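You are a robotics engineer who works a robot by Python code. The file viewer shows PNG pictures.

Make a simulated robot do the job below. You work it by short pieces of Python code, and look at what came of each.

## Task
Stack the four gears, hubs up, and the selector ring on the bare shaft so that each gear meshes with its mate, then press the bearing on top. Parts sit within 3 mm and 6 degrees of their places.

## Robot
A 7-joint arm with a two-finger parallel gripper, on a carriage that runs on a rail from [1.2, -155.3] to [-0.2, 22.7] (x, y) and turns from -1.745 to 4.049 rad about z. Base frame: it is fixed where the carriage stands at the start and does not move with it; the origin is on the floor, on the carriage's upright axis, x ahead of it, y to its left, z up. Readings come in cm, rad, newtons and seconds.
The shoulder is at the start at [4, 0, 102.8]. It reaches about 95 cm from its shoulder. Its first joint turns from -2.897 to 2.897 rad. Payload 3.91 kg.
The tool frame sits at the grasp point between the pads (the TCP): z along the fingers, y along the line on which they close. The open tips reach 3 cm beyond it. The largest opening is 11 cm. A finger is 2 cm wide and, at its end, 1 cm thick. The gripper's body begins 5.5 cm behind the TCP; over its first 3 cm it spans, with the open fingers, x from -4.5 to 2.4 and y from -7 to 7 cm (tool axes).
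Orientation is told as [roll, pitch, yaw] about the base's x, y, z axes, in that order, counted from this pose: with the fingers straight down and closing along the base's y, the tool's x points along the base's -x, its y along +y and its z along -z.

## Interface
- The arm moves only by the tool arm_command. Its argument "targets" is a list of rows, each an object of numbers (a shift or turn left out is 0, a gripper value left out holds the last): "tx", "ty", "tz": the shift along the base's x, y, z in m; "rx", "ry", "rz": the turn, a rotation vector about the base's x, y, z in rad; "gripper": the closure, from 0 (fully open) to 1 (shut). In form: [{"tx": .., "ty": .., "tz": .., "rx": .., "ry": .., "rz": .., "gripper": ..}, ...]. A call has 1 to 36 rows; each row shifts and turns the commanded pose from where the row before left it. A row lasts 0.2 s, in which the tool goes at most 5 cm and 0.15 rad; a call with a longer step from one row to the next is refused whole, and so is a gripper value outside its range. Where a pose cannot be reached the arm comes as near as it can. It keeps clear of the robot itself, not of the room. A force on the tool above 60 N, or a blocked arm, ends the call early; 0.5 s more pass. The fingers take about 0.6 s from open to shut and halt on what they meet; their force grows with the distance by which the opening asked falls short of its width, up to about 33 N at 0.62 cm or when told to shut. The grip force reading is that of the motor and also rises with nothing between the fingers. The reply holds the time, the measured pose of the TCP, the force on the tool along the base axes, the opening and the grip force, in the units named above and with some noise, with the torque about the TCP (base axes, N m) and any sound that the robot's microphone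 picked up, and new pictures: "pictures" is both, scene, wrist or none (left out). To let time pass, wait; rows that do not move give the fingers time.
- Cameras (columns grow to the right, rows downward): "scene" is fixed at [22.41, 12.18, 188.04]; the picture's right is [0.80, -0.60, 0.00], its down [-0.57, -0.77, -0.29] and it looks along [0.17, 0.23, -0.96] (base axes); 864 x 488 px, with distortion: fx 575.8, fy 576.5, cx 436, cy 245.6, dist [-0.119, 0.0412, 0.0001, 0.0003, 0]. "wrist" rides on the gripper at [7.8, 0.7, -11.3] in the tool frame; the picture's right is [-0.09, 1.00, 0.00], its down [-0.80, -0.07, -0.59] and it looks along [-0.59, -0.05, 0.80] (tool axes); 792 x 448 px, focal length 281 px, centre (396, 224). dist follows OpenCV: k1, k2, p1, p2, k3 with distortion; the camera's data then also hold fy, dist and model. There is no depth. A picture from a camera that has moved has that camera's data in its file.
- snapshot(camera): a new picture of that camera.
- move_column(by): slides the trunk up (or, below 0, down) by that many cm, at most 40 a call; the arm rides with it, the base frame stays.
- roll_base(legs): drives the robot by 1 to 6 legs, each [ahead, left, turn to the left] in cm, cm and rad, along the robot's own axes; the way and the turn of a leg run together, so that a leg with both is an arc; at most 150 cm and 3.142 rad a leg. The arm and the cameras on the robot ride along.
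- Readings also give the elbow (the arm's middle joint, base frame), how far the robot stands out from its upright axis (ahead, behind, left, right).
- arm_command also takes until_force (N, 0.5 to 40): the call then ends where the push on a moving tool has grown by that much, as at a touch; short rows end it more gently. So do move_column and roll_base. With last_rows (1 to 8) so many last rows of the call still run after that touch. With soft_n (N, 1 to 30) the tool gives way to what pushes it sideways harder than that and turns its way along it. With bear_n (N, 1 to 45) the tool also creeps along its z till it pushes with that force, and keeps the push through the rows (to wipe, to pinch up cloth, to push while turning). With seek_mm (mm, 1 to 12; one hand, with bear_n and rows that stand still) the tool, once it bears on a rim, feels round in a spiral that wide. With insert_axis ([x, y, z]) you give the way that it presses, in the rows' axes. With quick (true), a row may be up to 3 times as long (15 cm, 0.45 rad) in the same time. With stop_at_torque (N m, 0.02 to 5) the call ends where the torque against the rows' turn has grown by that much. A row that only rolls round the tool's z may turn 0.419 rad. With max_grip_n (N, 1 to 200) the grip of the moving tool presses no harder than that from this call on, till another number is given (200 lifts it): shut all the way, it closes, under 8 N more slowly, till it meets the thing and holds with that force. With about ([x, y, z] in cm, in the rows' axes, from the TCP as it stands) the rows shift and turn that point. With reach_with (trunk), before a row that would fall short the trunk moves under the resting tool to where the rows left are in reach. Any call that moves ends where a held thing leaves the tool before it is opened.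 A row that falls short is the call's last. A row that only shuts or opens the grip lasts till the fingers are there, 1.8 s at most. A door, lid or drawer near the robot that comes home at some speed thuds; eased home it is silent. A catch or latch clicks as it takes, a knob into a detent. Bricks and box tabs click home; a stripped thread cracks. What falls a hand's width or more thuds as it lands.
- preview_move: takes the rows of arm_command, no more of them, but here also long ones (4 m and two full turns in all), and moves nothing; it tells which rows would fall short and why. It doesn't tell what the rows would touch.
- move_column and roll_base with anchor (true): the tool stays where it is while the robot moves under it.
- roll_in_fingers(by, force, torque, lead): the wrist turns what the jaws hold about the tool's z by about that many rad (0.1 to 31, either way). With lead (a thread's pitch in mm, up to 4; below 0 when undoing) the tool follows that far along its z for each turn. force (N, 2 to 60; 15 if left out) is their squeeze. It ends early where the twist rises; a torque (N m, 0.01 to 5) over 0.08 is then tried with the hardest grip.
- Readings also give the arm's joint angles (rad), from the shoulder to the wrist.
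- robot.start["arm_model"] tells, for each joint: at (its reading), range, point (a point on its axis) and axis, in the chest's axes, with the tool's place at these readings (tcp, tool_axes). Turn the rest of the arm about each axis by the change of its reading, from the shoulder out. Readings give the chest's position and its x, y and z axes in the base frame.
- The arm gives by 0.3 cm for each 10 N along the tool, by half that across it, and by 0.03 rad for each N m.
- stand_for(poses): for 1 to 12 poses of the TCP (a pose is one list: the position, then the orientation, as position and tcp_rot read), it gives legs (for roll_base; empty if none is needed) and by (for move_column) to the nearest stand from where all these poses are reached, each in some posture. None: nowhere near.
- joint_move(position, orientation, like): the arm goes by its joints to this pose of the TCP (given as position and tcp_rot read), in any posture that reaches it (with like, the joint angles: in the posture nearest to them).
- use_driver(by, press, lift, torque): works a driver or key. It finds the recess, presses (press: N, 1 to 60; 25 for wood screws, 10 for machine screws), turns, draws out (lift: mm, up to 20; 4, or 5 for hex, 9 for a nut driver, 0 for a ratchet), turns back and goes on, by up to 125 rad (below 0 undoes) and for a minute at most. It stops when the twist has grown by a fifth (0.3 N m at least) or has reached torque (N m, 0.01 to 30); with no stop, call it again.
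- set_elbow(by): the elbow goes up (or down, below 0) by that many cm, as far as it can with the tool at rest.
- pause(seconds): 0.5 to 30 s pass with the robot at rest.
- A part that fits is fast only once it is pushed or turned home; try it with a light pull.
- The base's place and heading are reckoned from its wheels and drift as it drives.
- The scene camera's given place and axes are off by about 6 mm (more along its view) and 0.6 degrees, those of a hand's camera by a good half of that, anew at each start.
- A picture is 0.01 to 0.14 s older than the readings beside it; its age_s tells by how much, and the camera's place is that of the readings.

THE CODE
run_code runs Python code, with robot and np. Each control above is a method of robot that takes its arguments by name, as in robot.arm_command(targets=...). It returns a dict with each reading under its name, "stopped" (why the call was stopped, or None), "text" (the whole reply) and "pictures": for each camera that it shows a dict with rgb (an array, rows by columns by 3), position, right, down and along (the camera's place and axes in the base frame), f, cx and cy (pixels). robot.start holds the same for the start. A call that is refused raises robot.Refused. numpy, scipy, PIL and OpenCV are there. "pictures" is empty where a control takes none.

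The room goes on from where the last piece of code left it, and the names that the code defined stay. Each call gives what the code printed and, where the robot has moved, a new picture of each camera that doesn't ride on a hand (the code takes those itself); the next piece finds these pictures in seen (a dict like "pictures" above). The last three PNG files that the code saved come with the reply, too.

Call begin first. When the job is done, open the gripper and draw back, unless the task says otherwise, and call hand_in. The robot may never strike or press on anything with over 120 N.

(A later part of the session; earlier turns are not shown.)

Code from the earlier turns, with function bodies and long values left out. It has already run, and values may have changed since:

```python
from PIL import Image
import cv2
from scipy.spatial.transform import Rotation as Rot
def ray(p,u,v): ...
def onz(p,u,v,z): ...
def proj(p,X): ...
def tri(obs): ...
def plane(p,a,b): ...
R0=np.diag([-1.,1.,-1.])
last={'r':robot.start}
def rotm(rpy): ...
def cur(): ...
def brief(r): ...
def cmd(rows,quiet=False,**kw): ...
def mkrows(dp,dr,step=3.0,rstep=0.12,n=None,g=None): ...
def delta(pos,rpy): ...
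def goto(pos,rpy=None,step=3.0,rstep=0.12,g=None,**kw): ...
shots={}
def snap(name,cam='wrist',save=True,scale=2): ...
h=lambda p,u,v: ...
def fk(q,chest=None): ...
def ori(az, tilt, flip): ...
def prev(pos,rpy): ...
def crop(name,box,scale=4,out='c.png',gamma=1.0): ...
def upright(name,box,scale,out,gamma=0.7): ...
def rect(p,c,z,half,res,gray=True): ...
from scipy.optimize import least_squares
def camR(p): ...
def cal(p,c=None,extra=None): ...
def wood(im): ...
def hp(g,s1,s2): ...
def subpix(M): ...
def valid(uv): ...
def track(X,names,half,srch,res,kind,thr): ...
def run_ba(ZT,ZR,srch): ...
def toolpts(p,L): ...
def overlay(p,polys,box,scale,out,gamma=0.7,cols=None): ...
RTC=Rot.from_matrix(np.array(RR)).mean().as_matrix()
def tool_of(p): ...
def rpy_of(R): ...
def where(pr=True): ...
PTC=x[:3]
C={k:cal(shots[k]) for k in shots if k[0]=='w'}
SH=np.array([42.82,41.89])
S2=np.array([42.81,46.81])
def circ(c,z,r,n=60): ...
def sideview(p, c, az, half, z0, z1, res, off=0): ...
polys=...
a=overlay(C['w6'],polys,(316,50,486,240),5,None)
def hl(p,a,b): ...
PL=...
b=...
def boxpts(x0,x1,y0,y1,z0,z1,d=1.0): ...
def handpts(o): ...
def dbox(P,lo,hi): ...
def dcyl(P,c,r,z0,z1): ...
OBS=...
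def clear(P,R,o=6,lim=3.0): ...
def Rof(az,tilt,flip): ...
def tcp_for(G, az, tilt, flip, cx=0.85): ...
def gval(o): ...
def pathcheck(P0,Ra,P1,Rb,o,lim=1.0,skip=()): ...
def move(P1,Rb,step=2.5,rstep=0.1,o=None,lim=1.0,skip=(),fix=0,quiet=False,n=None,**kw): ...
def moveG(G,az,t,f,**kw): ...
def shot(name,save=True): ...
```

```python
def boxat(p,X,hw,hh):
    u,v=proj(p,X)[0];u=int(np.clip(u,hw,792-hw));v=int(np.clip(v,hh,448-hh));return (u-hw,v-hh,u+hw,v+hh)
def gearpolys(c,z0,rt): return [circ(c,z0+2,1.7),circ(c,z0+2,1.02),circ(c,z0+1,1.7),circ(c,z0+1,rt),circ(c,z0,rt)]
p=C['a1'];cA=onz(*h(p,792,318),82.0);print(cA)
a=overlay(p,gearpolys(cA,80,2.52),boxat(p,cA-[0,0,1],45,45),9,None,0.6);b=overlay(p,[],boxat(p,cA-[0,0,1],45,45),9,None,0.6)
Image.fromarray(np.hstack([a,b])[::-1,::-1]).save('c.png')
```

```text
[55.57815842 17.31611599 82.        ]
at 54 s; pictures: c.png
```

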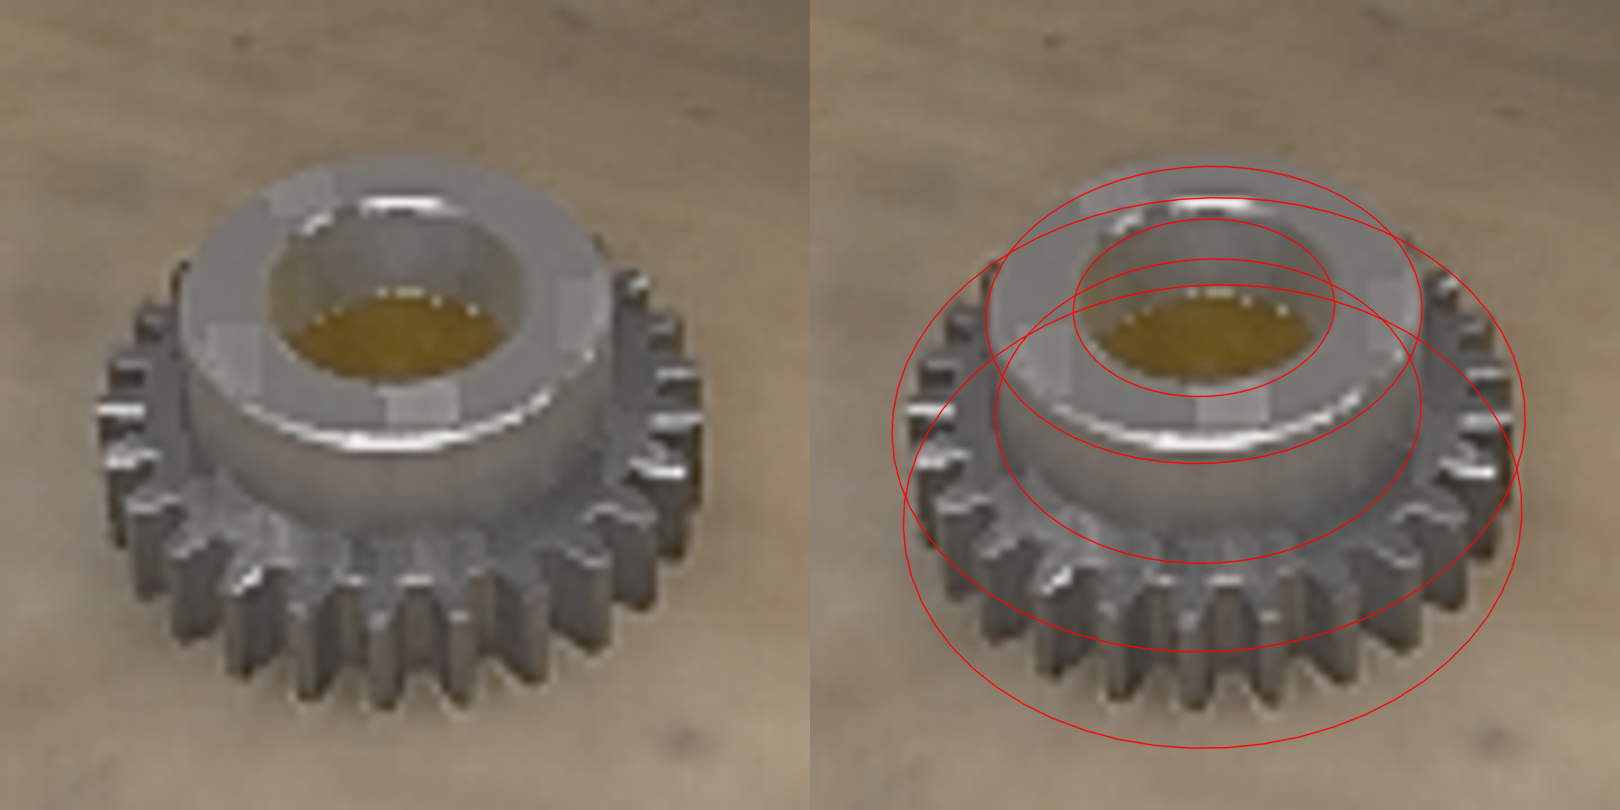

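```python
def dirv(az): return np.array([np.cos(np.radians(az)),np.sin(np.radians(az)),0])
cA=np.array([55.75,17.42,0])
G=cA-0.15*dirv(30)+[0,0,82.6]
moveG(G,30,25,False,fix=2,o=5.6,skip=('finger-table',))
p=shot('a2',False)
G[2]=81.2
moveG(G,30,25,False,fix=0,step=0.3,until_force=3,skip=('finger-table',))
p=shot('a3',False)
a=overlay(C['a2'],[],(316,110,476,230),6,None,0.6);b=overlay(p,[],(316,110,476,230),6,None,0.6)
Image.fromarray(np.hstack([a,b])[::-1,::-1]).save('c.png')
```

```text
Traceback (most recent call last):
  File "code22", line 5, in <module>
    moveG(G,30,25,False,fix=2,o=5.6,skip=('finger-table',))
    ~~~~~^^^^^^^^^^^^^^^^^^^^^^^^^^^^^^^^^^^^^^^^^^^^^^^^^^
  File "code20", line 32, in moveG
    P,R=tcp_for(G,az,t,f);return move(P,R,**kw)
                                 ~~~~^^^^^^^^^^
  File "code20", line 14, in move
    if w and min(w.values())<lim: raise RuntimeError('too close %s'%w)
                                  ^^^^^^^^^^^^^^^^^^^^^^^^^^^^^^^^^^^^
RuntimeError: too close {'body-sill': 0.7}
at 54 s; pictures: none, as the robot has not moved
```

```python
az,t=30,33
moveG((53.5,16.2,84),az,t,False,o=5.6,skip=('finger-table',))
G=cA-0.1*dirv(az)+[0,0,82.6]
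moveG(G,az,t,False,fix=2,skip=('finger-table',))
p=shot('a2',False)
G[2]=81.2
moveG(G,az,t,False,fix=0,step=0.3,until_force=3,skip=('finger-table',))
p=shot('a3',False)
a=overlay(C['a2'],[],(326,110,466,230),6,None,0.6);b=overlay(p,[],(326,110,466,230),6,None,0.6)
Image.fromarray(np.hstack([a,b])[::-1,::-1]).save('c.png')
```

```text
TCP [52.74 15.81 86.99] err [0.04 0.07 0.01] [0. 7. 6.] F [0.6, -0.7, -0.1] open 5.57 q [ 0.79  0.57  0.65  2.2   0.88  0.1  -1.69] stop None clear {'body-sill': 1.0}
TCP [54.82 16.78 85.53] err [-0.05 -0.13 -0.05] [0. 9. 3.] F [0.1, 0.2, -0.2] open 5.57 q [ 0.72  0.64  0.61  2.14  0.88  0.07 -1.67] stop None clear {'body-sill': 2.6}
TCP [55.   17.11 84.35] err [0.13 0.2  0.17] [-6.  0.  2.] F [0.3, 0.1, -0.3] open 5.57 q [ 0.75  0.69  0.66  2.14  0.87  0.01 -1.69] stop None clear {'body-sill': 2.8}
at 59 s; pictures: scene, c.png
```

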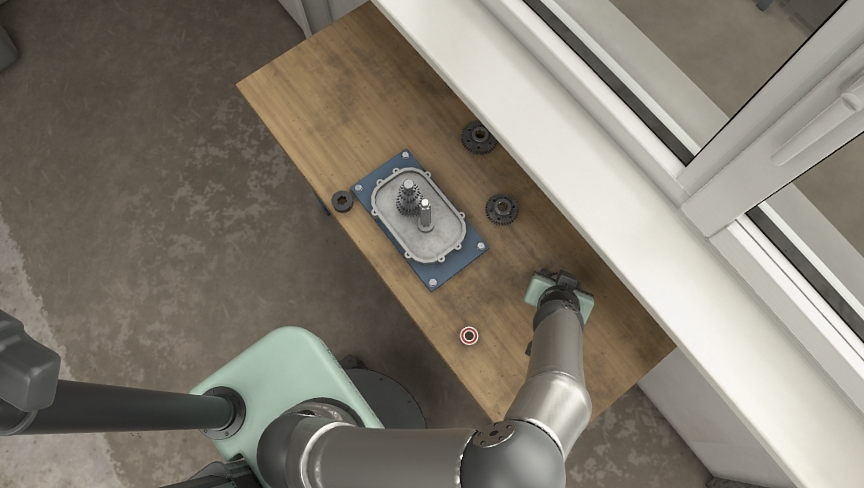

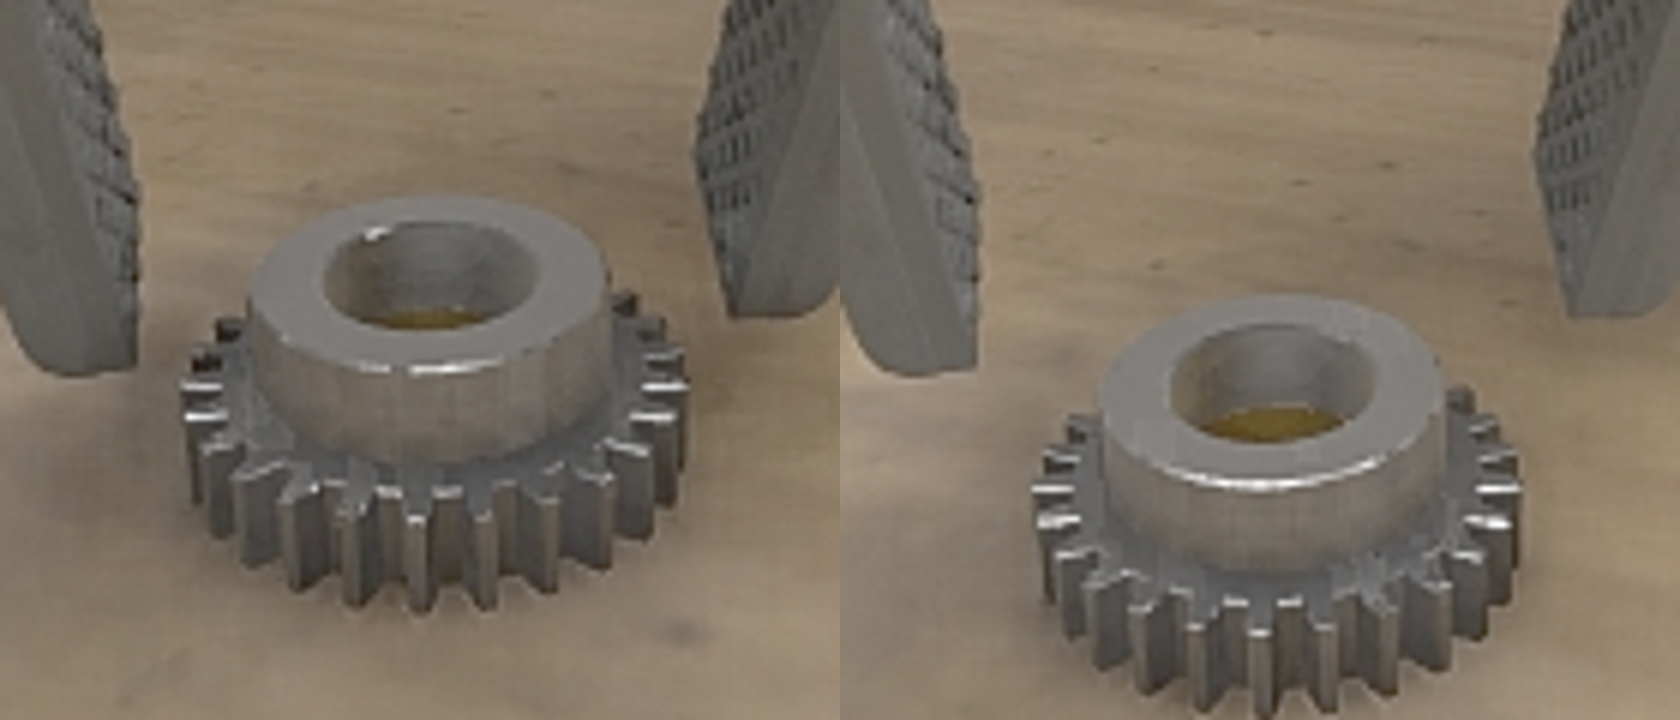

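```python
def fitcirc(obs,x0,fixz=None,fixr=None):
    # obs: list of (cam, [uv...]); fit horizontal circle
    def res(v):
        z=v[2] if fixz is None else fixz;r=v[3] if fixr is None else fixr
        return np.concatenate([[np.linalg.norm(onz(p,u,w,z)[:2]-v[:2])-r for u,w in uv] for p,uv in obs]+[1e-4*(v-x0)])
    s_=least_squares(res,np.array(x0,float));return s_.x.round(3),np.abs(s_.fun).max().round(3)
def unflip(pts,box,scale,W,Hh,xoff=0):
    return [(box[0]+((W-1-u)-xoff+.5)/scale-.5,box[1]+((Hh-1-v)+.5)/scale-.5) for u,v in pts]
bx=(326,110,466,230)
o3=unflip([(248,296),(609,277),(425,196),(432,373),(300,355),(570,335),(310,222),(540,212)],bx,6,1680,720,840)
o2=unflip([(1101,400),(1445,385),(1270,294),(1272,490),(1150,465),(1400,455)],bx,6,1680,720,0)
print(fitcirc([(C['a3'],o3)],[55.7,17.4,82,1.7],fixr=1.7),fitcirc([(C['a2'],o2)],[55.7,17.4,82,1.7],fixr=1.7))
print(fitcirc([(C['a3'],o3),(C['a2'],o2)],[55.7,17.4,82,1.7]))
t3=unflip([(420,613),(355,606),(487,610),(547,593),(298,591),(605,570),(252,567),(650,540),(215,537)],bx,6,1680,720,840)
print(fitcirc([(C['a3'],t3)],[55.7,17.4,80,2.4],fixz=80))
t3=unflip([(418,519),(350,514),(487,517),(550,500),(290,502),(607,478),(240,478),(652,452),(205,450),(678,420),(186,418),(688,388),(181,386),(680,355)],bx,6,1680,720,840)
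print(fitcirc([(C['a3'],t3)],[55.7,17.4,81,2.4],fixz=80.9))
P,R,_=where();print('corner',P+R@[.85,0,3])
```

```text
(array([55.634, 17.496, 82.158,  1.7  ]), np.float64(0.025)) (array([55.554, 17.235, 82.078,  1.7  ]), np.float64(0.031))
(array([53.716, 16.434, 83.363,  1.447]), np.float64(0.123))
(array([56.016, 17.645, 80.   ,  2.504]), np.float64(0.024))
(array([56.078, 17.691, 81.   ,  2.5  ]), np.float64(0.049))
  camTCP [55.   17.11 84.35] [-0.0055 -0.573   0.529 ]
corner [55.79510214 17.55696515 81.3696118 ]
at 59 s; pictures: none, as the robot has not moved
```

```python
r=cmd(mkrows([0,0,-0.2],[0,0,0],n=2));where()
r=cmd([{'gripper':gval(4.2)}])
r=cmd([{'gripper':1.0},{},{}]);where()
shot('a4',False)
r=cmd(mkrows([-1,-0.5,1.5],[0,0,0],n=4)+[{},{},{}]);print(r.get('mean force'));where()
shot('a5',False)
a=overlay(C['a4'],[],(326,110,466,230),6,None,0.6);b=overlay(C['a5'],[],(326,110,466,230),6,None,0.6)
Image.fromarray(np.hstack([b,a])[::-1,::-1]).save('c.png')
```

```text
t 59.5 pos [54.87, 17.21, 83.92] rot [-0.004, -0.573, 0.529] F [-0.6, 0.4, 0.5] T [-0.01, 0.04, 0.01] open 5.57 gf 0.0 stop None
  camTCP [55.01 17.06 83.93] [-0.0067 -0.5738  0.5299]
t 60.1 pos [54.8, 17.28, 84.06] rot [-0.005, -0.574, 0.52] F [-0.6, 1.6, 2.3] T [0.03, 0.02, -0.01] open 4.18 gf 0.6 stop None
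t 61.5 pos [54.79, 17.29, 84.08] rot [-0.004, -0.578, 0.52] F [0.5, 0.9, 2.8] T [-0.03, 0.04, 0.0] open 3.36 gf 33.6 stop None
  camTCP [54.93 17.05 84.07] [-0.0034 -0.5783  0.5188]
t 63.0 pos [53.64, 16.68, 85.46] rot [-0.002, -0.576, 0.517] F [-0.1, -0.5, -1.0] T [-0.03, 0.02, -0.01] open 3.36 gf 32.9 stop None
[0.2, 0.31, -1.58]
  camTCP [53.95 16.58 85.42] [-0.0033 -0.5749  0.5198]
at 63 s; pictures: scene, c.png
```

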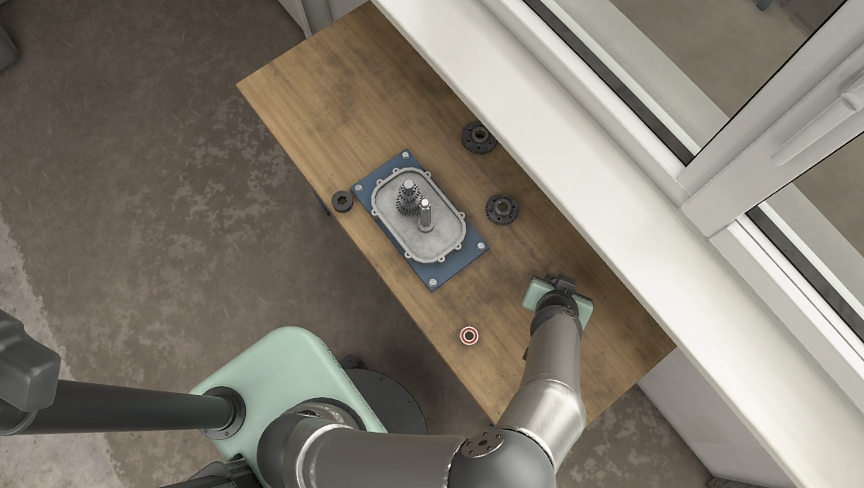

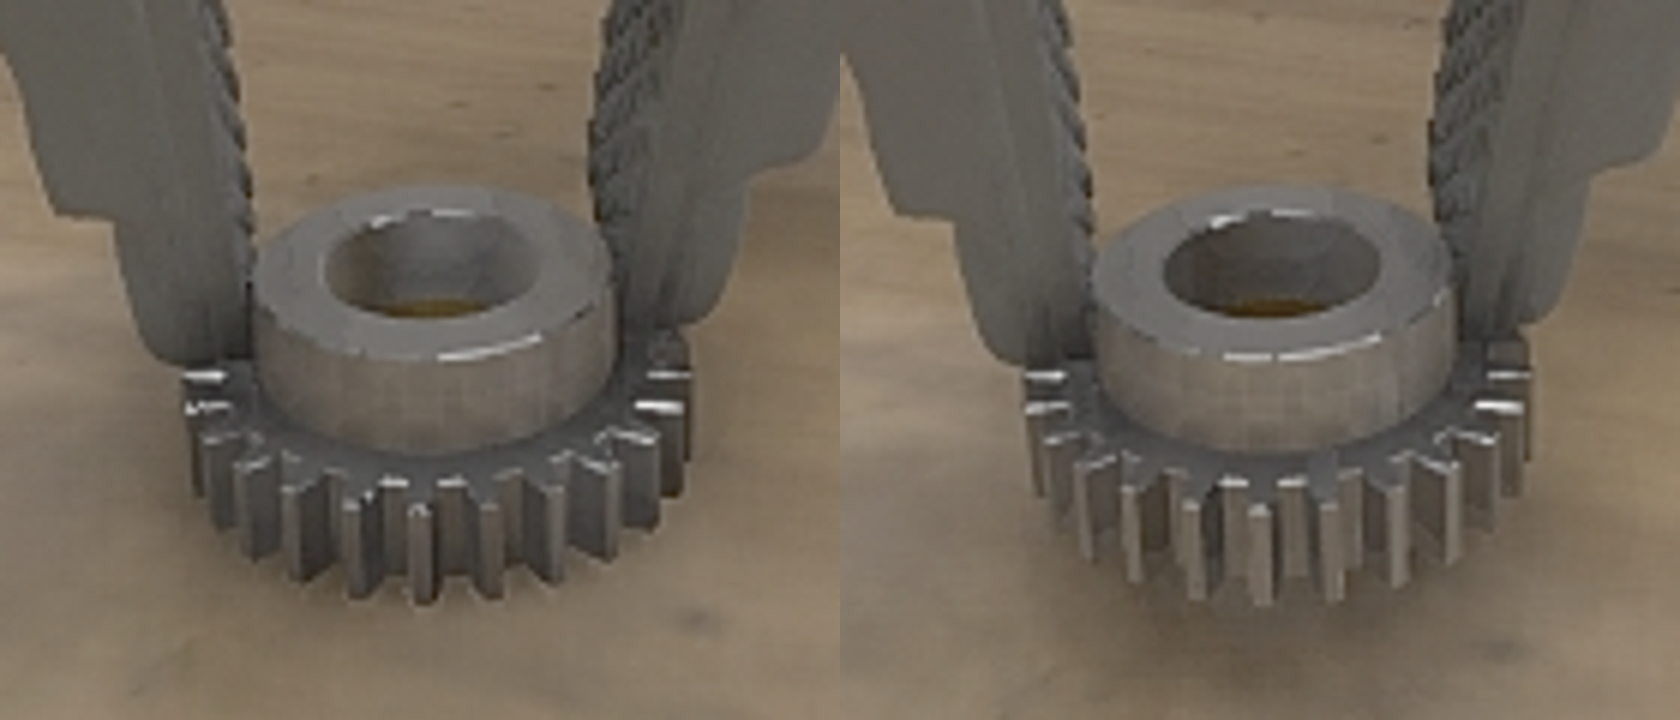

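```python
def tcp_for(G,az,tilt,flip,cx=1.0):
    R=Rof(az,tilt,flip);return np.array(G,float)-R@np.array([-cx if flip else cx,0,3]),R
def setdown(dz=1.5,f=3):
    r=cmd(mkrows([0,0,-dz],[0,0,0],step=0.12),until_force=f);where();return r
moveG((46,20,83),40,33,False,skip=('finger-table',))
moveG((46,20,81.7),40,33,False,skip=('finger-table',))
setdown()
r=cmd([{'gripper':gval(5.6)},{}])
shot('a6')
```

```text
TCP [45.38 19.62 86.1 ] err [-0.01  0.13  0.04] [-5. -2.  3.] F [1.2, -0.4, -1.0] open 3.36 q [ 1.04  0.62  0.93  2.41  0.74 -0.02 -1.74] stop None clear {}
TCP [45.53 19.52 84.7 ] err [ 0.14  0.03 -0.06] [ 9. -2.  2.] F [-0.5, 0.1, -1.3] open 3.36 q [ 1.05  0.69  0.93  2.4   0.72 -0.05 -1.75] stop None clear {}
t 67.1 pos [45.2, 19.45, 84.21] rot [0.004, -0.579, 0.698] F [0.0, 0.3, 0.2] T [-0.02, -0.04, -0.03] open 3.36 gf 32.4 stop stopped in row 8: the force on the tool changed by as much as was asked; the commanded pose now lies on the row's line, as far along as the tool got
  camTCP [45.39 19.47 84.08] [ 0.0046 -0.5809  0.6973]
t 67.8 pos [45.2, 19.45, 84.21] rot [0.004, -0.579, 0.698] F [0.4, 0.5, 0.4] T [-0.02, -0.01, -0.01] open 5.64 gf 0.1 stop None
at 68 s; pictures: scene, a6.png
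```

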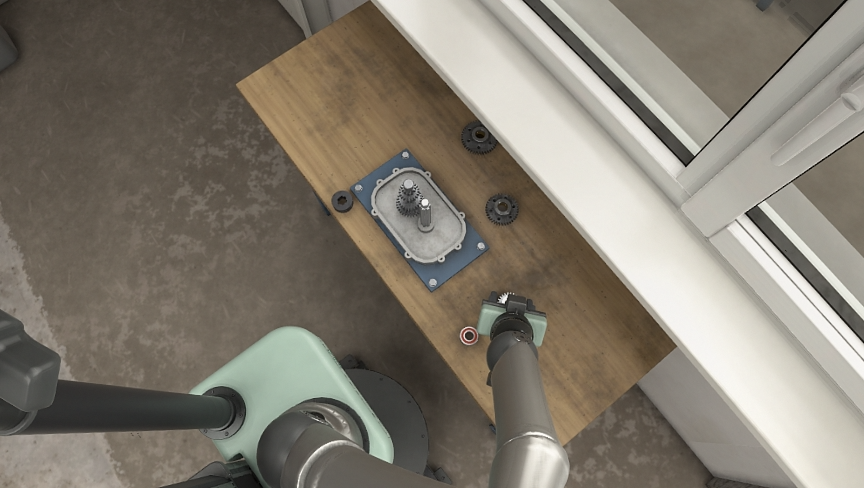

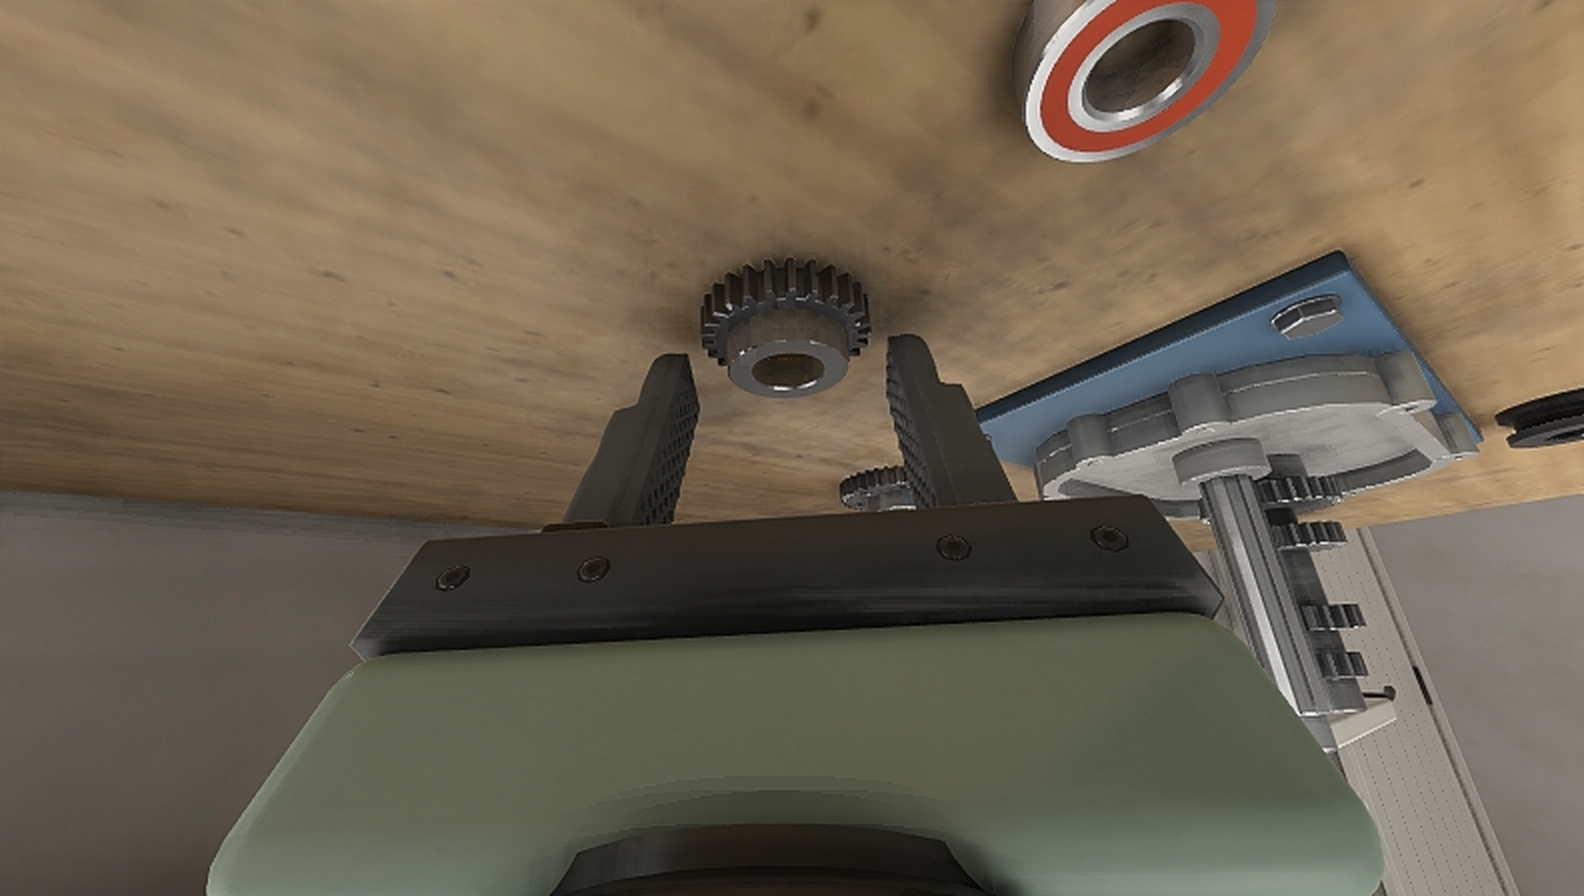

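```python
moveG((45.5,19.5,88),40,33,False,skip=('finger-table',))
move((45,20,95),Rof(30,0,False))
move((45,20,95),Rof(-90,0,False))
moveG((46,20,88),90,36,True)
shot('a7')
```

```text
TCP [44.83 18.82 91.12] err [-0.06 -0.17  0.06] [-0.  2.  1.] F [0.0, 0.6, -0.7] open 5.64 q [ 1.09  0.42  0.95  2.4   0.74  0.18 -1.66] stop None clear {}
TCP [45.07 19.98 94.92] err [ 0.07 -0.02 -0.08] [ 0. -2. -2.] F [0.1, -0.2, -0.5] open 5.64 q [ 0.18  0.26  0.21  2.11 -0.08  0.77 -0.44] stop None clear {}
TCP [45.15 20.1  95.01] err [0.15 0.1  0.01] [-1.  2. -4.] F [0.8, -0.3, -0.1] open 5.64 q [-0.14  0.26 -0.15  2.11  0.06  0.78  1.53] stop None clear {}
TCP [45.86 19.17 91.14] err [-0.14  0.13  0.13] [ 3. -4.  5.] F [-1.3, 0.2, 0.5] open 5.64 q [0.33 0.46 0.04 2.08 0.74 0.96 0.72] stop None clear {}
at 77 s; pictures: scene, a7.png
```

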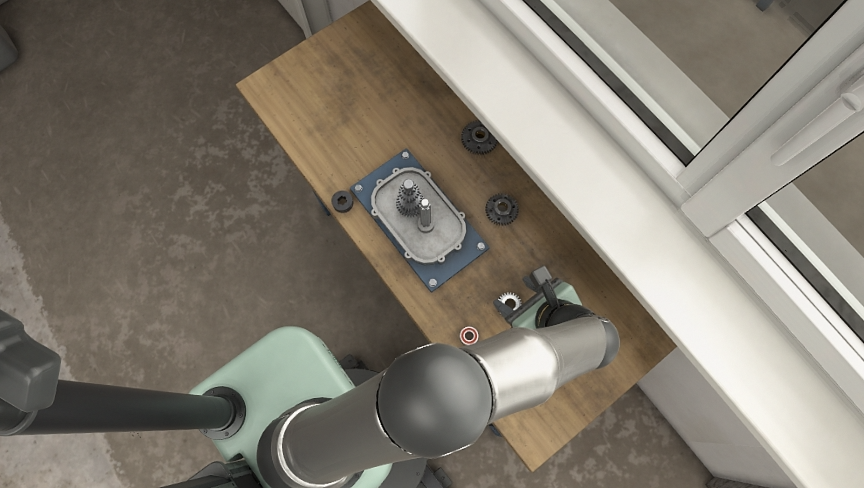

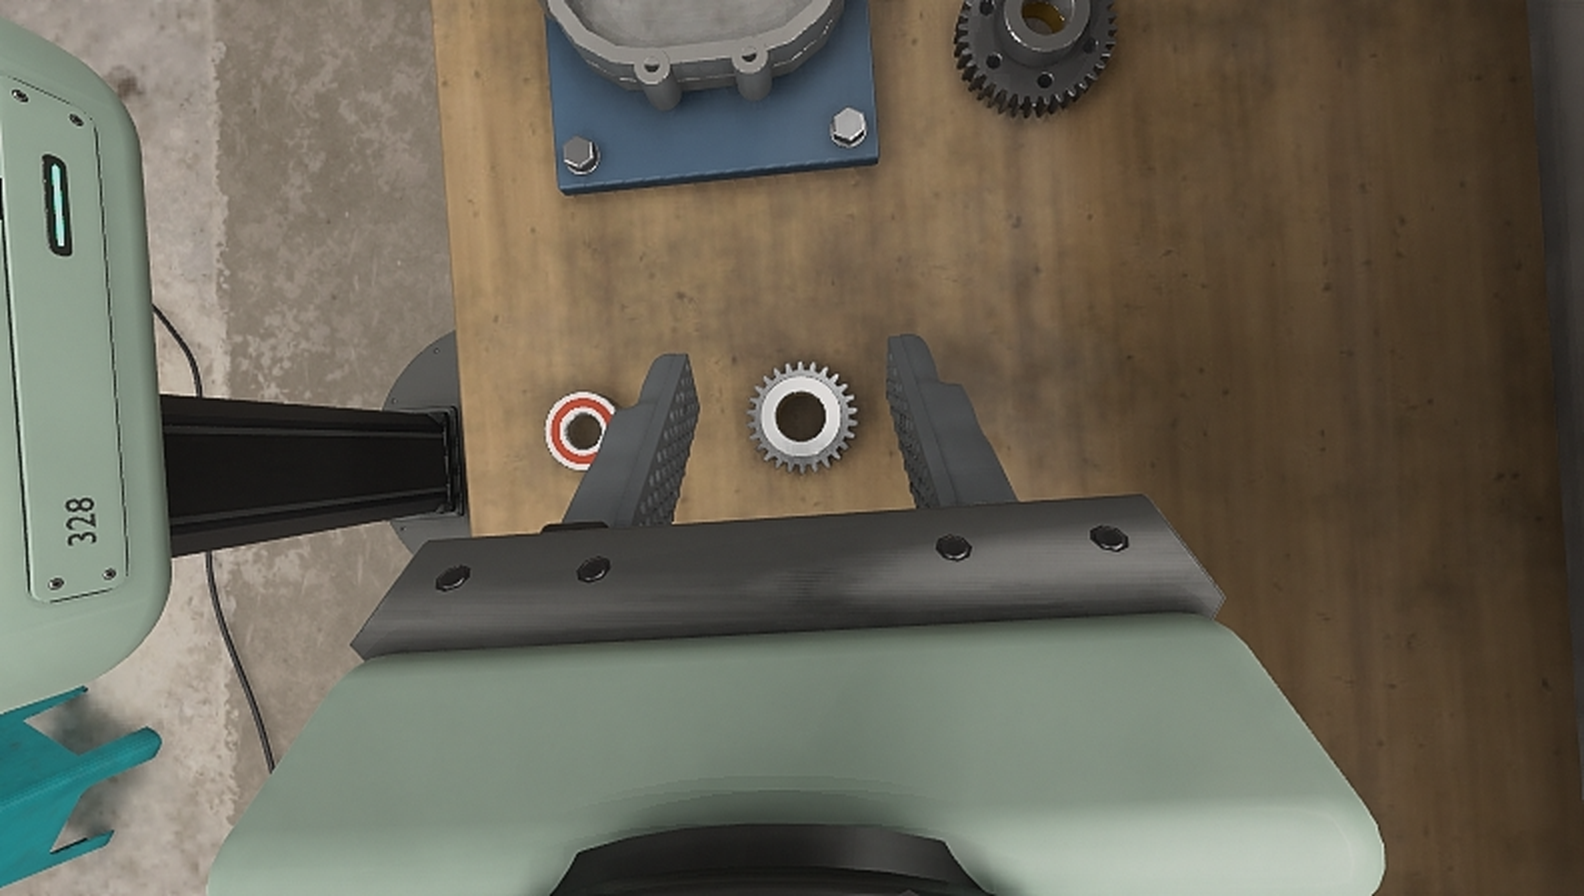

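```python
from scipy.ndimage import map_coordinates,gaussian_filter1d
def gray(p): return p['rgb'].astype(float).mean(2)
def polar(p,c,z,rs,angs,img=None):
    X=c[0]+np.outer(np.cos(angs),rs);Y=c[1]+np.outer(np.sin(angs),rs)
    uv=proj(p,np.c_[X.ravel(),Y.ravel(),np.full(X.size,z)])
    return map_coordinates(gray(p) if img is None else img,[uv[:,1],uv[:,0]],order=3,mode='nearest').reshape(X.shape)
def edgefit(p,c,z,r,sign=0,w=0.25,angs=None,it=3,fixr=False,img=None):
    c=np.array(c[:2],float);angs=np.radians(np.arange(0,360,4)) if angs is None else np.radians(angs)
    for i in range(it):
        rs=np.arange(r-w,r+w,0.005);g=gaussian_filter1d(polar(p,c,z,rs,angs,img),5,axis=1,order=1,mode='nearest')
        g=np.abs(g) if sign==0 else g*sign
        rr=rs[g.argmax(1)];pts=c+np.c_[np.cos(angs),np.sin(angs)]*rr[:,None]
        r_=r
        s_=least_squares(lambda v:np.r_[np.linalg.norm(pts-v[:2],axis=1)-(r_ if fixr else v[2]),1e-3*(v[2]-r_)],np.r_[c,r],loss='cauchy',f_scale=0.015)
        c=s_.x[:2];r=s_.x[2];w=max(0.1,w*0.6)
    return c,r,float(np.median(abs(s_.fun)))
def teeth(p,c,z,r0,r1,Ns,angs=None):
    angs=np.radians(np.arange(0,360,0.5) if angs is None else angs)
    v=polar(p,c,z,np.linspace(r0,r1,6),angs).mean(1);v=v-gaussian_filter1d(v,16,mode='nearest')
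    return [(N,round(float(abs((v*np.exp(-1j*N*angs)).mean())),1),round(float(np.degrees(-np.angle((v*np.exp(-1j*N*angs)).mean())/N)%(360/N)),2)) for N in Ns]
def topview(p,c,z,half,res,gamma=0.7,circles=(),lines=()):
    im=rect(p,c,z,half,res,False)[0];im=(255*(im/255.)**gamma).astype(np.uint8);n=im.shape[0]//2
    f=lambda X:np.round(np.c_[n+(X[:,0]-c[0])/res,n-(X[:,1]-c[1])/res]*16).astype(np.int32)
    for P in list(circles)+list(lines):
        o=np.array(p['position']);P=np.array(P,float);Q=o+(P-o)*((z-o[2])/(P[:,2]-o[2]))[:,None]
        cv2.polylines(im,[f(Q)],False,(255,0,0),1,cv2.LINE_AA,4)
    return im
p=C['a7'];c0=onz(*h(p,801,416),81.9)
print(edgefit(p,c0,81.9,1.03,+1));cA,_,_=edgefit(p,c0,81.9,1.7,-1);print(edgefit(p,c0,81.9,1.7,-1))
print(teeth(p,cA,81,2.2,2.45,range(24,33)))
moveG((44,28,97),90,36,True)
moveG((SH[0]-.3,SH[1]+1.5,95.5),90,36,True,skip=('finger-shaft','finger-mates'))
p=shot('t1',False);print(p['position'])
moveG((SH[0]-.3,SH[1]+3.5,95.5),90,36,True,skip=('finger-shaft','finger-mates'))
p=shot('t2',False);print(p['position'])
Image.fromarray(np.hstack([topview(C['t1'],SH+[0,2],92.6,4.5,0.011),topview(C['t2'],SH+[0,2],92.6,4.5,0.011)])).save('c.png')
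```

```text
(array([45.83543884, 19.94908176]), np.float64(1.0673259641071637), 0.005642678817980862)
(array([45.83734807, 19.94914554]), np.float64(1.672767544619949), 0.009692529008336281)
[(24, 1.3, 0.11), (25, 7.1, 2.68), (26, 19.7, 4.05), (27, 6.6, 5.5), (28, 2.1, 8.9), (29, 0.6, 11.01), (30, 0.3, 8.7), (31, 0.6, 4.4), (32, 0.5, 0.82)]
TCP [44.1  26.87 99.75] err [ 0.1  -0.18 -0.26] [-9.  0. -6.] F [-0.2, 0.5, 0.4] open 5.64 q [0.19 0.22 0.08 2.13 0.73 1.   1.  ] stop None clear {}
TCP [42.45 42.58 98.53] err [-0.07  0.14  0.01] [2. 4. 4.] F [-0.6, -0.1, -1.0] open 5.64 q [-0.05  0.25  0.24  2.15  0.85  0.76  1.21] stop None clear {}
[ 43.36157251  42.15824159 112.93286397]
TCP [42.55 44.39 98.51] err [ 0.03 -0.04 -0.01] [ 9. -1. -5.] F [-0.2, 0.8, -0.5] open 5.64 q [-0.08  0.26  0.26  2.14  0.87  0.73  1.24] stop None clear {}
[ 43.38834295  43.86226767 112.91328538]
at 81 s; pictures: scene, c.png
```

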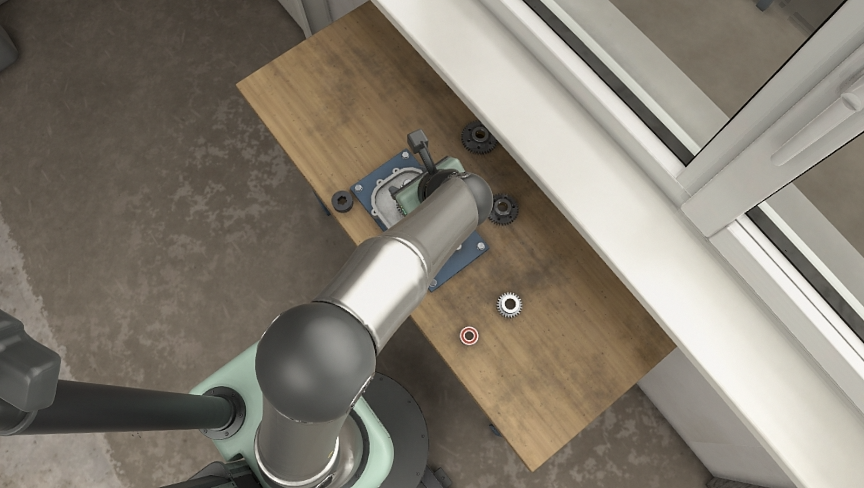

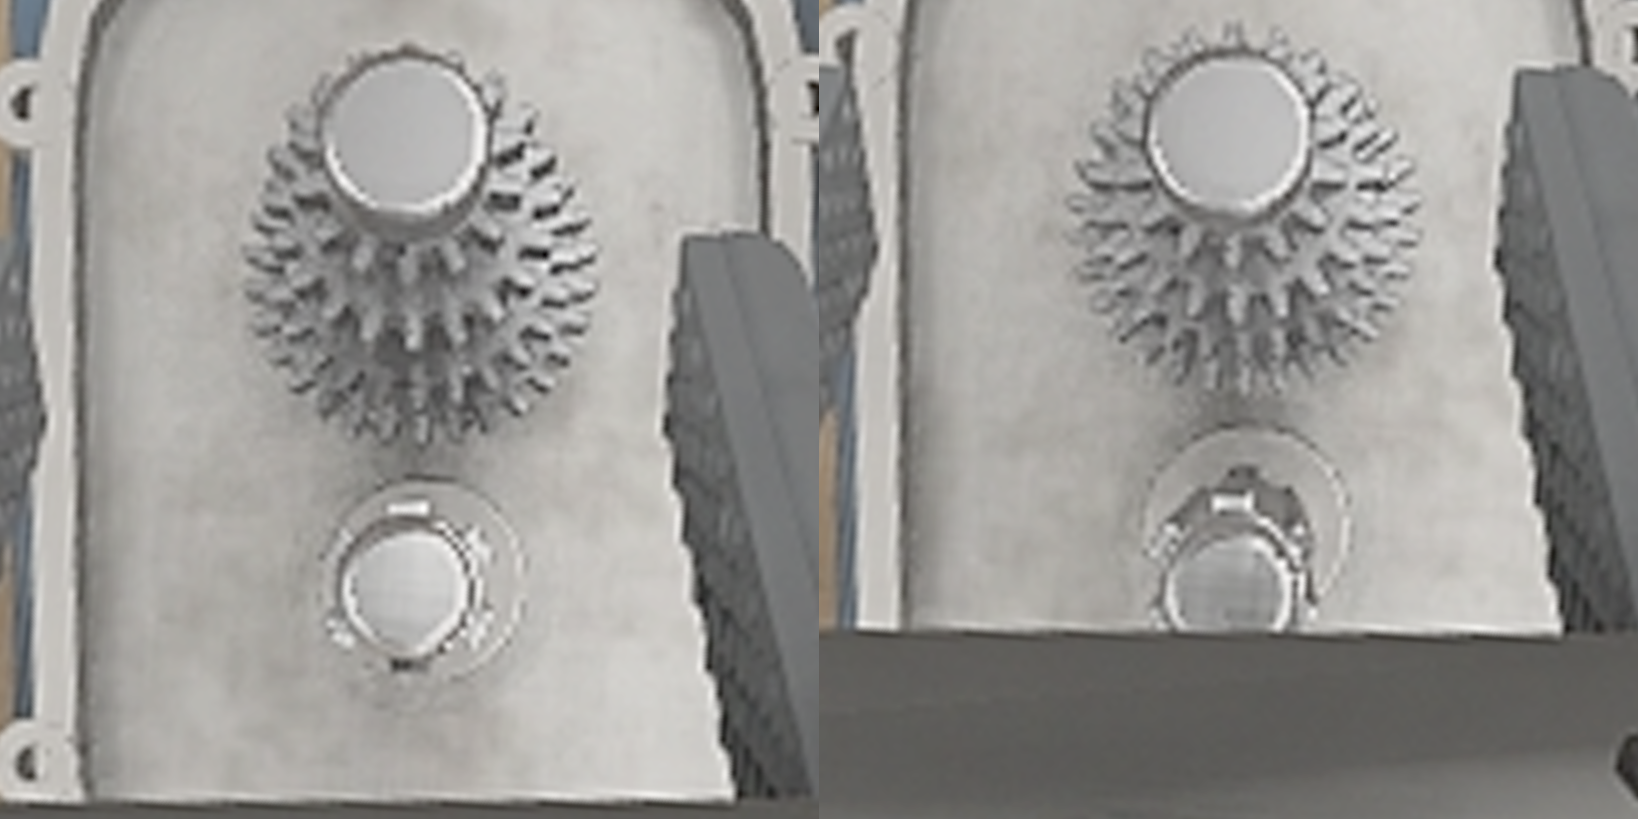

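```python
for k in('t1','t2'):
    p=C[k]
    c2,r2,e=edgefit(p,S2,92.95,0.9,-1);print(k,'S2',c2.round(3),r2,e)
    c1,r1,e=edgefit(p,SH,93.9,0.68,-1,w=0.15,angs=np.arange(0,360,4) if k=='t1' else np.arange(-10,190,4));print('SH',c1.round(3),r1,e)
    for z,rt,N in((84.1,2.79,29),(86.1,2.34,24),(89.65,1.89,19),(91.65,1.44,14)):
        out=teeth(p,c2,z,rt-.3,rt-.08,[N-1,N,N+1],np.arange(200,340,0.5));print(z,out,'want',270%(360/N))
log=[];cum=np.zeros(3)
moveG((SH[0]-.3,SH[1]+0.3,95.5),90,36,True,skip=('finger-shaft','finger-mates'))
P0,Ra,_=where()
for d in [(0,0,0),(.05,0,0),(.05,0,0),(.1,0,0),(0,.05,0),(0,.05,0),(-.05,0,0),(-.05,0,0),(0,-.1,0),(0,0,-.1),(0,0,-.1),(0,0,-.3),(0,0,.5),(-.1,0,0)]:
    r=cmd(mkrows(d,[0,0,0],n=1)+[{}],quiet=True);cum+=d
    P,R,p=where(False);c1,r1,e=edgefit(cal(p),SH,93.9,0.68,-1,w=0.15)
    print(d,'err',(P-P0-cum).round(2),(Rot.from_matrix(R@Ra.T).as_rotvec()*1000).round(1),'reading',(np.array(r['position'])-P).round(2),'SH seen',c1.round(3),round(r1,3))
```

```text
t1 S2 [42.805 46.795] 0.8540610968320363 0.014334952037585724
SH [42.812 41.911] 0.6384111393096222 0.013932923720128554
84.1 [(28, 8.9, 12.08), (29, 8.7, 9.0), (30, 3.0, 6.5)] want 9.310344827586208
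86.1 [(23, 9.8, 2.68), (24, 14.4, 14.71), (25, 12.6, 10.87)] want 0.0
89.65 [(18, 14.7, 9.04), (19, 22.1, 4.28), (20, 18.8, 17.8)] want 4.736842105263179
91.65 [(13, 13.0, 21.0), (14, 10.2, 13.24), (15, 3.8, 6.13)] want 12.857142857142847
t2 S2 [42.845 46.866] 0.8592566828281599 0.013020290140072222
SH [42.864 41.997] 0.6459443929375239 0.010302253744750356
84.1 [(28, 6.3, 12.33), (29, 3.8, 8.63), (30, 0.7, 0.79)] want 9.310344827586208
86.1 [(23, 8.2, 3.86), (24, 12.1, 0.08), (25, 10.6, 10.88)] want 0.0
89.65 [(18, 13.8, 9.2), (19, 17.8, 4.41), (20, 14.4, 0.05)] want 4.736842105263179
91.65 [(13, 9.1, 20.78), (14, 6.7, 12.96), (15, 3.2, 6.35)] want 12.857142857142847
TCP [42.43 41.13 98.53] err [-0.09 -0.1   0.02] [-1. -3.  4.] F [0.7, -0.1, 0.5] open 5.64 q [-0.03  0.24  0.23  2.17  0.85  0.77  1.18] stop None clear {}
  camTCP [42.43 41.13 98.53] [ 0.0033  0.6274 -1.5645]
(0, 0, 0) err [-0.02  0.03  0.01] [-0.6  0.3  0.5] reading [-0.16  0.06  0.02] SH seen [42.804 41.963] 0.633
(0.05, 0, 0) err [-0.   -0.02  0.08] [-2.  -0.4  0.4] reading [-0.04  0.15 -0.02] SH seen [42.838 41.854] 0.641
(0.05, 0, 0) err [-0.06 -0.04  0.07] [-2.  -0.3 -0. ] reading [-0.03  0.14 -0.02] SH seen [42.832 41.853] 0.641
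(0.1, 0, 0) err [-0.18  0.03  0.02] [-4.1  0.4  0.3] reading [0.01 0.07 0.1 ] SH seen [42.735 41.784] 0.697
(0, 0.05, 0) err [-0.17 -0.02  0.02] [-4.1  0.1  0.4] reading [0.02 0.07 0.11] SH seen [42.735 41.778] 0.697
(0, 0.05, 0) err [0.01 0.02 0.02] [-1.4 -0.3  0.4] reading [-0.22  0.06  0.02] SH seen [42.811 41.911] 0.634
(-0.05, 0, 0) err [0.07 0.01 0.02] [-1.4 -0.4  0.4] reading [-0.21  0.06  0.02] SH seen [42.81  41.909] 0.636
(-0.05, 0, 0) err [0.04 0.05 0.15] [-2.5  1.  -0.6] reading [-0.25  0.19 -0.04] SH seen [42.807 41.862] 0.631
(0, -0.1, 0) err [ 0.03 -0.01  0.11] [-2.7  0.3 -0.1] reading [-0.19  0.11 -0.02] SH seen [42.82  41.907] 0.631
(0, 0, -0.1) err [-0.11  0.08  0.05] [-1.7  0.1 -0.4] reading [-0.06  0.05  0.12] SH seen [42.753 41.93 ] 0.629
(0, 0, -0.1) err [-0.02  0.04  0.06] [-1.8  0.7  0.2] reading [-0.12  0.09 -0.02] SH seen [42.776 41.949] 0.633
(0, 0, -0.3) err [-0.07  0.1   0.08] [0.  2.6 0.3] reading [-0.06  0.02 -0.  ] SH seen [42.768 41.918] 0.699
(0, 0, 0.5) err [ 0.02 -0.07  0.03] [-1.7 -0.8 -0.4] reading [-0.22  0.15  0.06] SH seen [42.818 41.845] 0.628
(-0.1, 0, 0) err [ 0.04  0.12 -0.01] [-0.1  1.7 -1.3] reading [-0.16  0.1  -0.02] SH seen [42.8   42.003] 0.63
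at 89 s; pictures: scene
```

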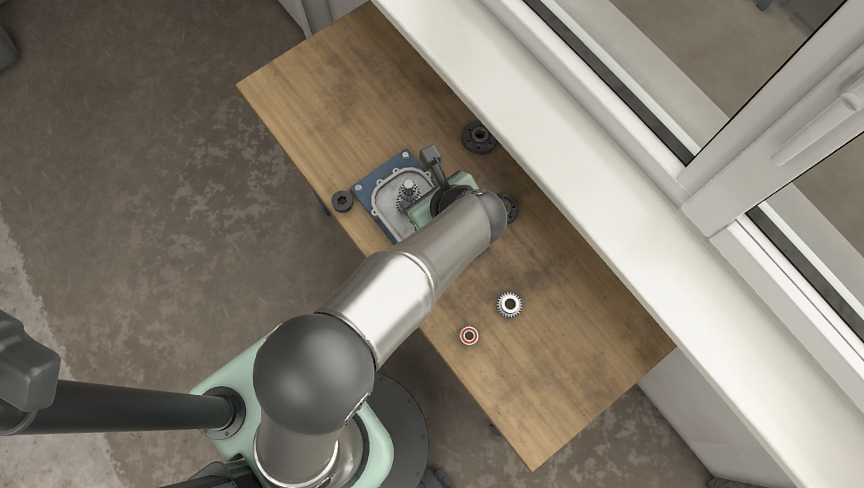

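```python
SH=np.array([42.81,41.90]);S2=np.array([42.81,46.79])
NS=('finger-table','finger-shaft','finger-mates')
def gearfit(p,c0,ztop,N,rt):
    c,r,e=edgefit(p,c0,ztop,1.06,+1,w=0.3)
    ph=teeth(p,c,ztop-0.9,rt-.3,rt-.08,[N-1,N,N+1])
    return c,r,e,ph
moveG((44,28,96),90,36,True,skip=NS)
moveG((45.84,19.85,83),92,36,True,skip=NS,fix=1,o=5.0)
p=shot('b1',False);c,r_,e,ph=gearfit(p,cA,81.9,26,2.5);print(c,r_,e,ph)
P,R=tool_of(shots['b1']);print('corner',P+R@[-1,0,3])
Image.fromarray(topview(p,c,81.9,4,0.01,circles=[circ(c,81.9,r_),circ(c,81,2.5)])).save('c.png')
```

```text
TCP [43.85 26.73 99.14] err [-0.15 -0.31  0.13] [-2. -2.  3.] F [-0.8, -0.5, -0.4] open 5.64 q [0.19 0.23 0.07 2.14 0.74 1.   0.96] stop None clear {}
TCP [45.89 18.89 85.93] err [ 0.01 -0.01 -0.08] [ 2. -2. -3.] F [0.6, 0.6, 0.0] open 5.04 q [0.33 0.58 0.04 2.07 0.78 0.88 0.62] stop None clear {}
[45.93976711 19.91485174] 1.0683287633486798 0.007445068900610252 [(25, 6.9, 3.19), (26, 21.0, 4.02), (27, 7.4, 4.57)]
corner [45.86213533 19.84749018 82.91894648]
at 93 s; pictures: scene, c.png
```

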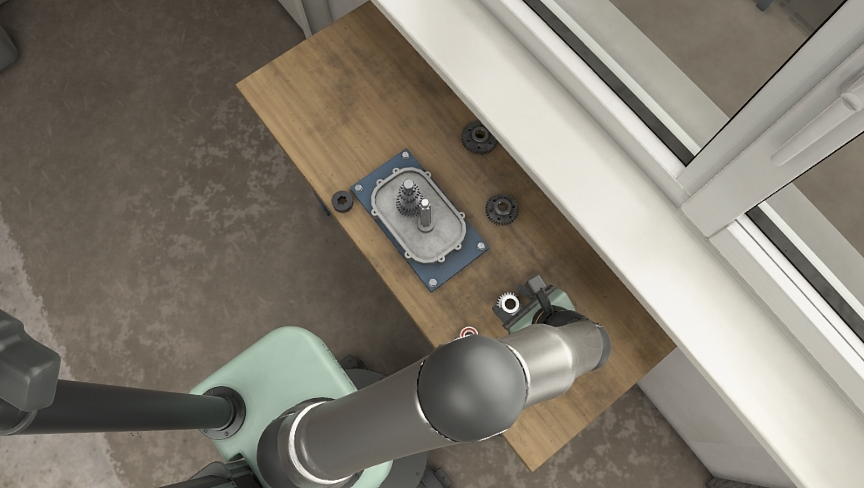

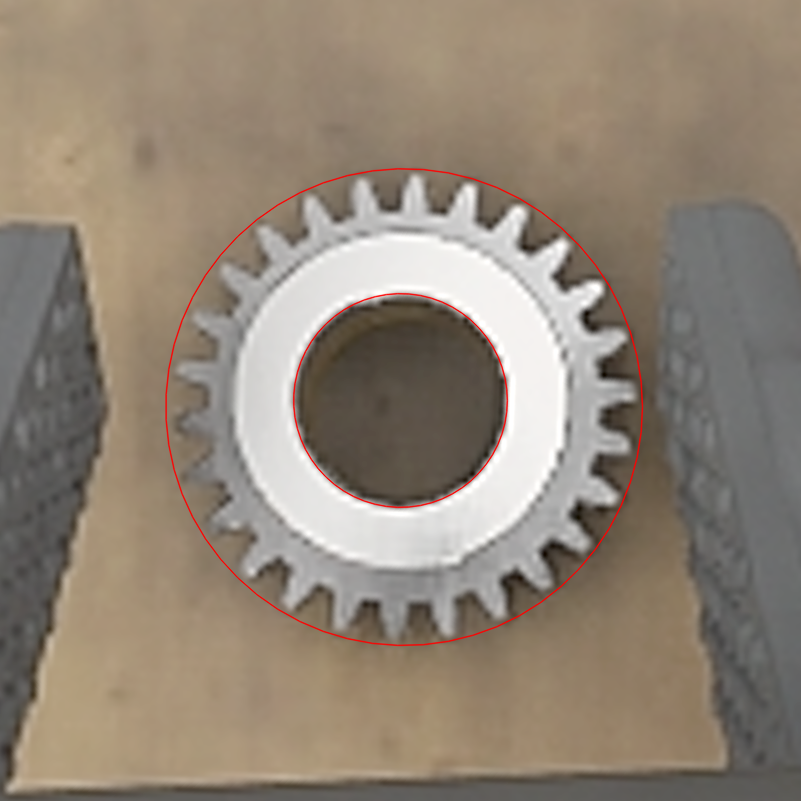

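```python
def corner(p=None,flip=True):
    if p is None: P,R,_=where(False)
    else: P,R=tool_of(p)
    return P+R@[-1 if flip else 1,0,3]
def grab(c,az,t,zc=81.2,back=0.1,flip=True):
    G=np.r_[c[:2],zc]-back*dirv(az)
    moveG(G+[0,0,0.25],az,t,flip,skip=NS,step=0.4,until_force=3)
    g=corner(flip=flip);print('corner',g.round(2),'want',G.round(2))
    d=G-g
    r=cmd(mkrows(d,[0,0,0],n=2)+[{}],quiet=True);print('corner',corner(flip=flip).round(2),r['force'])
    r=cmd([{'gripper':gval(4.0)},{}],quiet=True);print(r['force'])
    r=cmd([{'gripper':1.0},{},{},{}]);print('mean',r.get('mean force'),'corner',corner(flip=flip).round(2))
grab(c,92,36)
p=shot('b2',False);c,r_,e,ph=gearfit(p,c,81.9,26,2.45);print(c,r_,e,ph)
P,R=tool_of(shots['b2']);HOLD=dict(top=R.T@(np.r_[c,81.9]-P),R=R.copy(),ph=ph[1][2]);print(HOLD['top'])
r=cmd(mkrows([0,0,3],[0,0,0],n=5)+[{},{},{}]);print(r.get('mean force'))
p=shot('b3',False);P,R=tool_of(shots['b3']);X=P+R@HOLD['top'];print(X,gearfit(p,X,X[2],26,2.45))
Image.fromarray(np.hstack([topview(C['b2'],c,81.9,4,0.01),topview(p,X,X[2],4,0.01)])).save('c.png')
```

```text
TCP [45.95 18.81 84.53] err [-0.03 -0.05  0.07] [ 2. -1. -2.] F [-0.6, 0.2, -1.3] open 5.04 q [0.34 0.62 0.04 2.07 0.79 0.86 0.59] stop None clear {}
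corner [45.92 19.77 81.52] want [45.94 19.81 81.2 ]
corner [45.98 19.94 81.14] [0.3, 0.7, -1.3]
[0.6, 1.0, 0.3]
t 96.9 pos [45.9, 19.05, 84.0] rot [0.001, 0.631, -1.528] F [0.1, 0.0, 0.1] T [-0.02, -0.01, 0.03] open 3.3 gf 33.8 stop None
mean [0.38, -0.33, 0.16] corner [46.   19.94 81.13]
[45.96250617 19.96247776] 1.0781592216568285 0.006610534931185574 [(25, 4.3, 1.7), (26, 11.3, 4.17), (27, 3.3, 5.94)]
[-0.52339136 -0.03876185  2.39862616]
t 98.6 pos [45.97, 19.1, 87.25] rot [0.001, 0.631, -1.528] F [-0.2, 0.5, -1.0] T [0.01, 0.02, -0.04] open 3.3 gf 32.6 stop None
[-0.24, -0.2, -1.55]
[45.9798146  19.8588414  84.99648437] (array([45.97975895, 19.85910362]), np.float64(1.0834802495490696), 0.007090191338176899, [(25, 5.9, 1.64), (26, 5.6, 4.13), (27, 4.0, 6.72)])
at 99 s; pictures: scene, c.png
```

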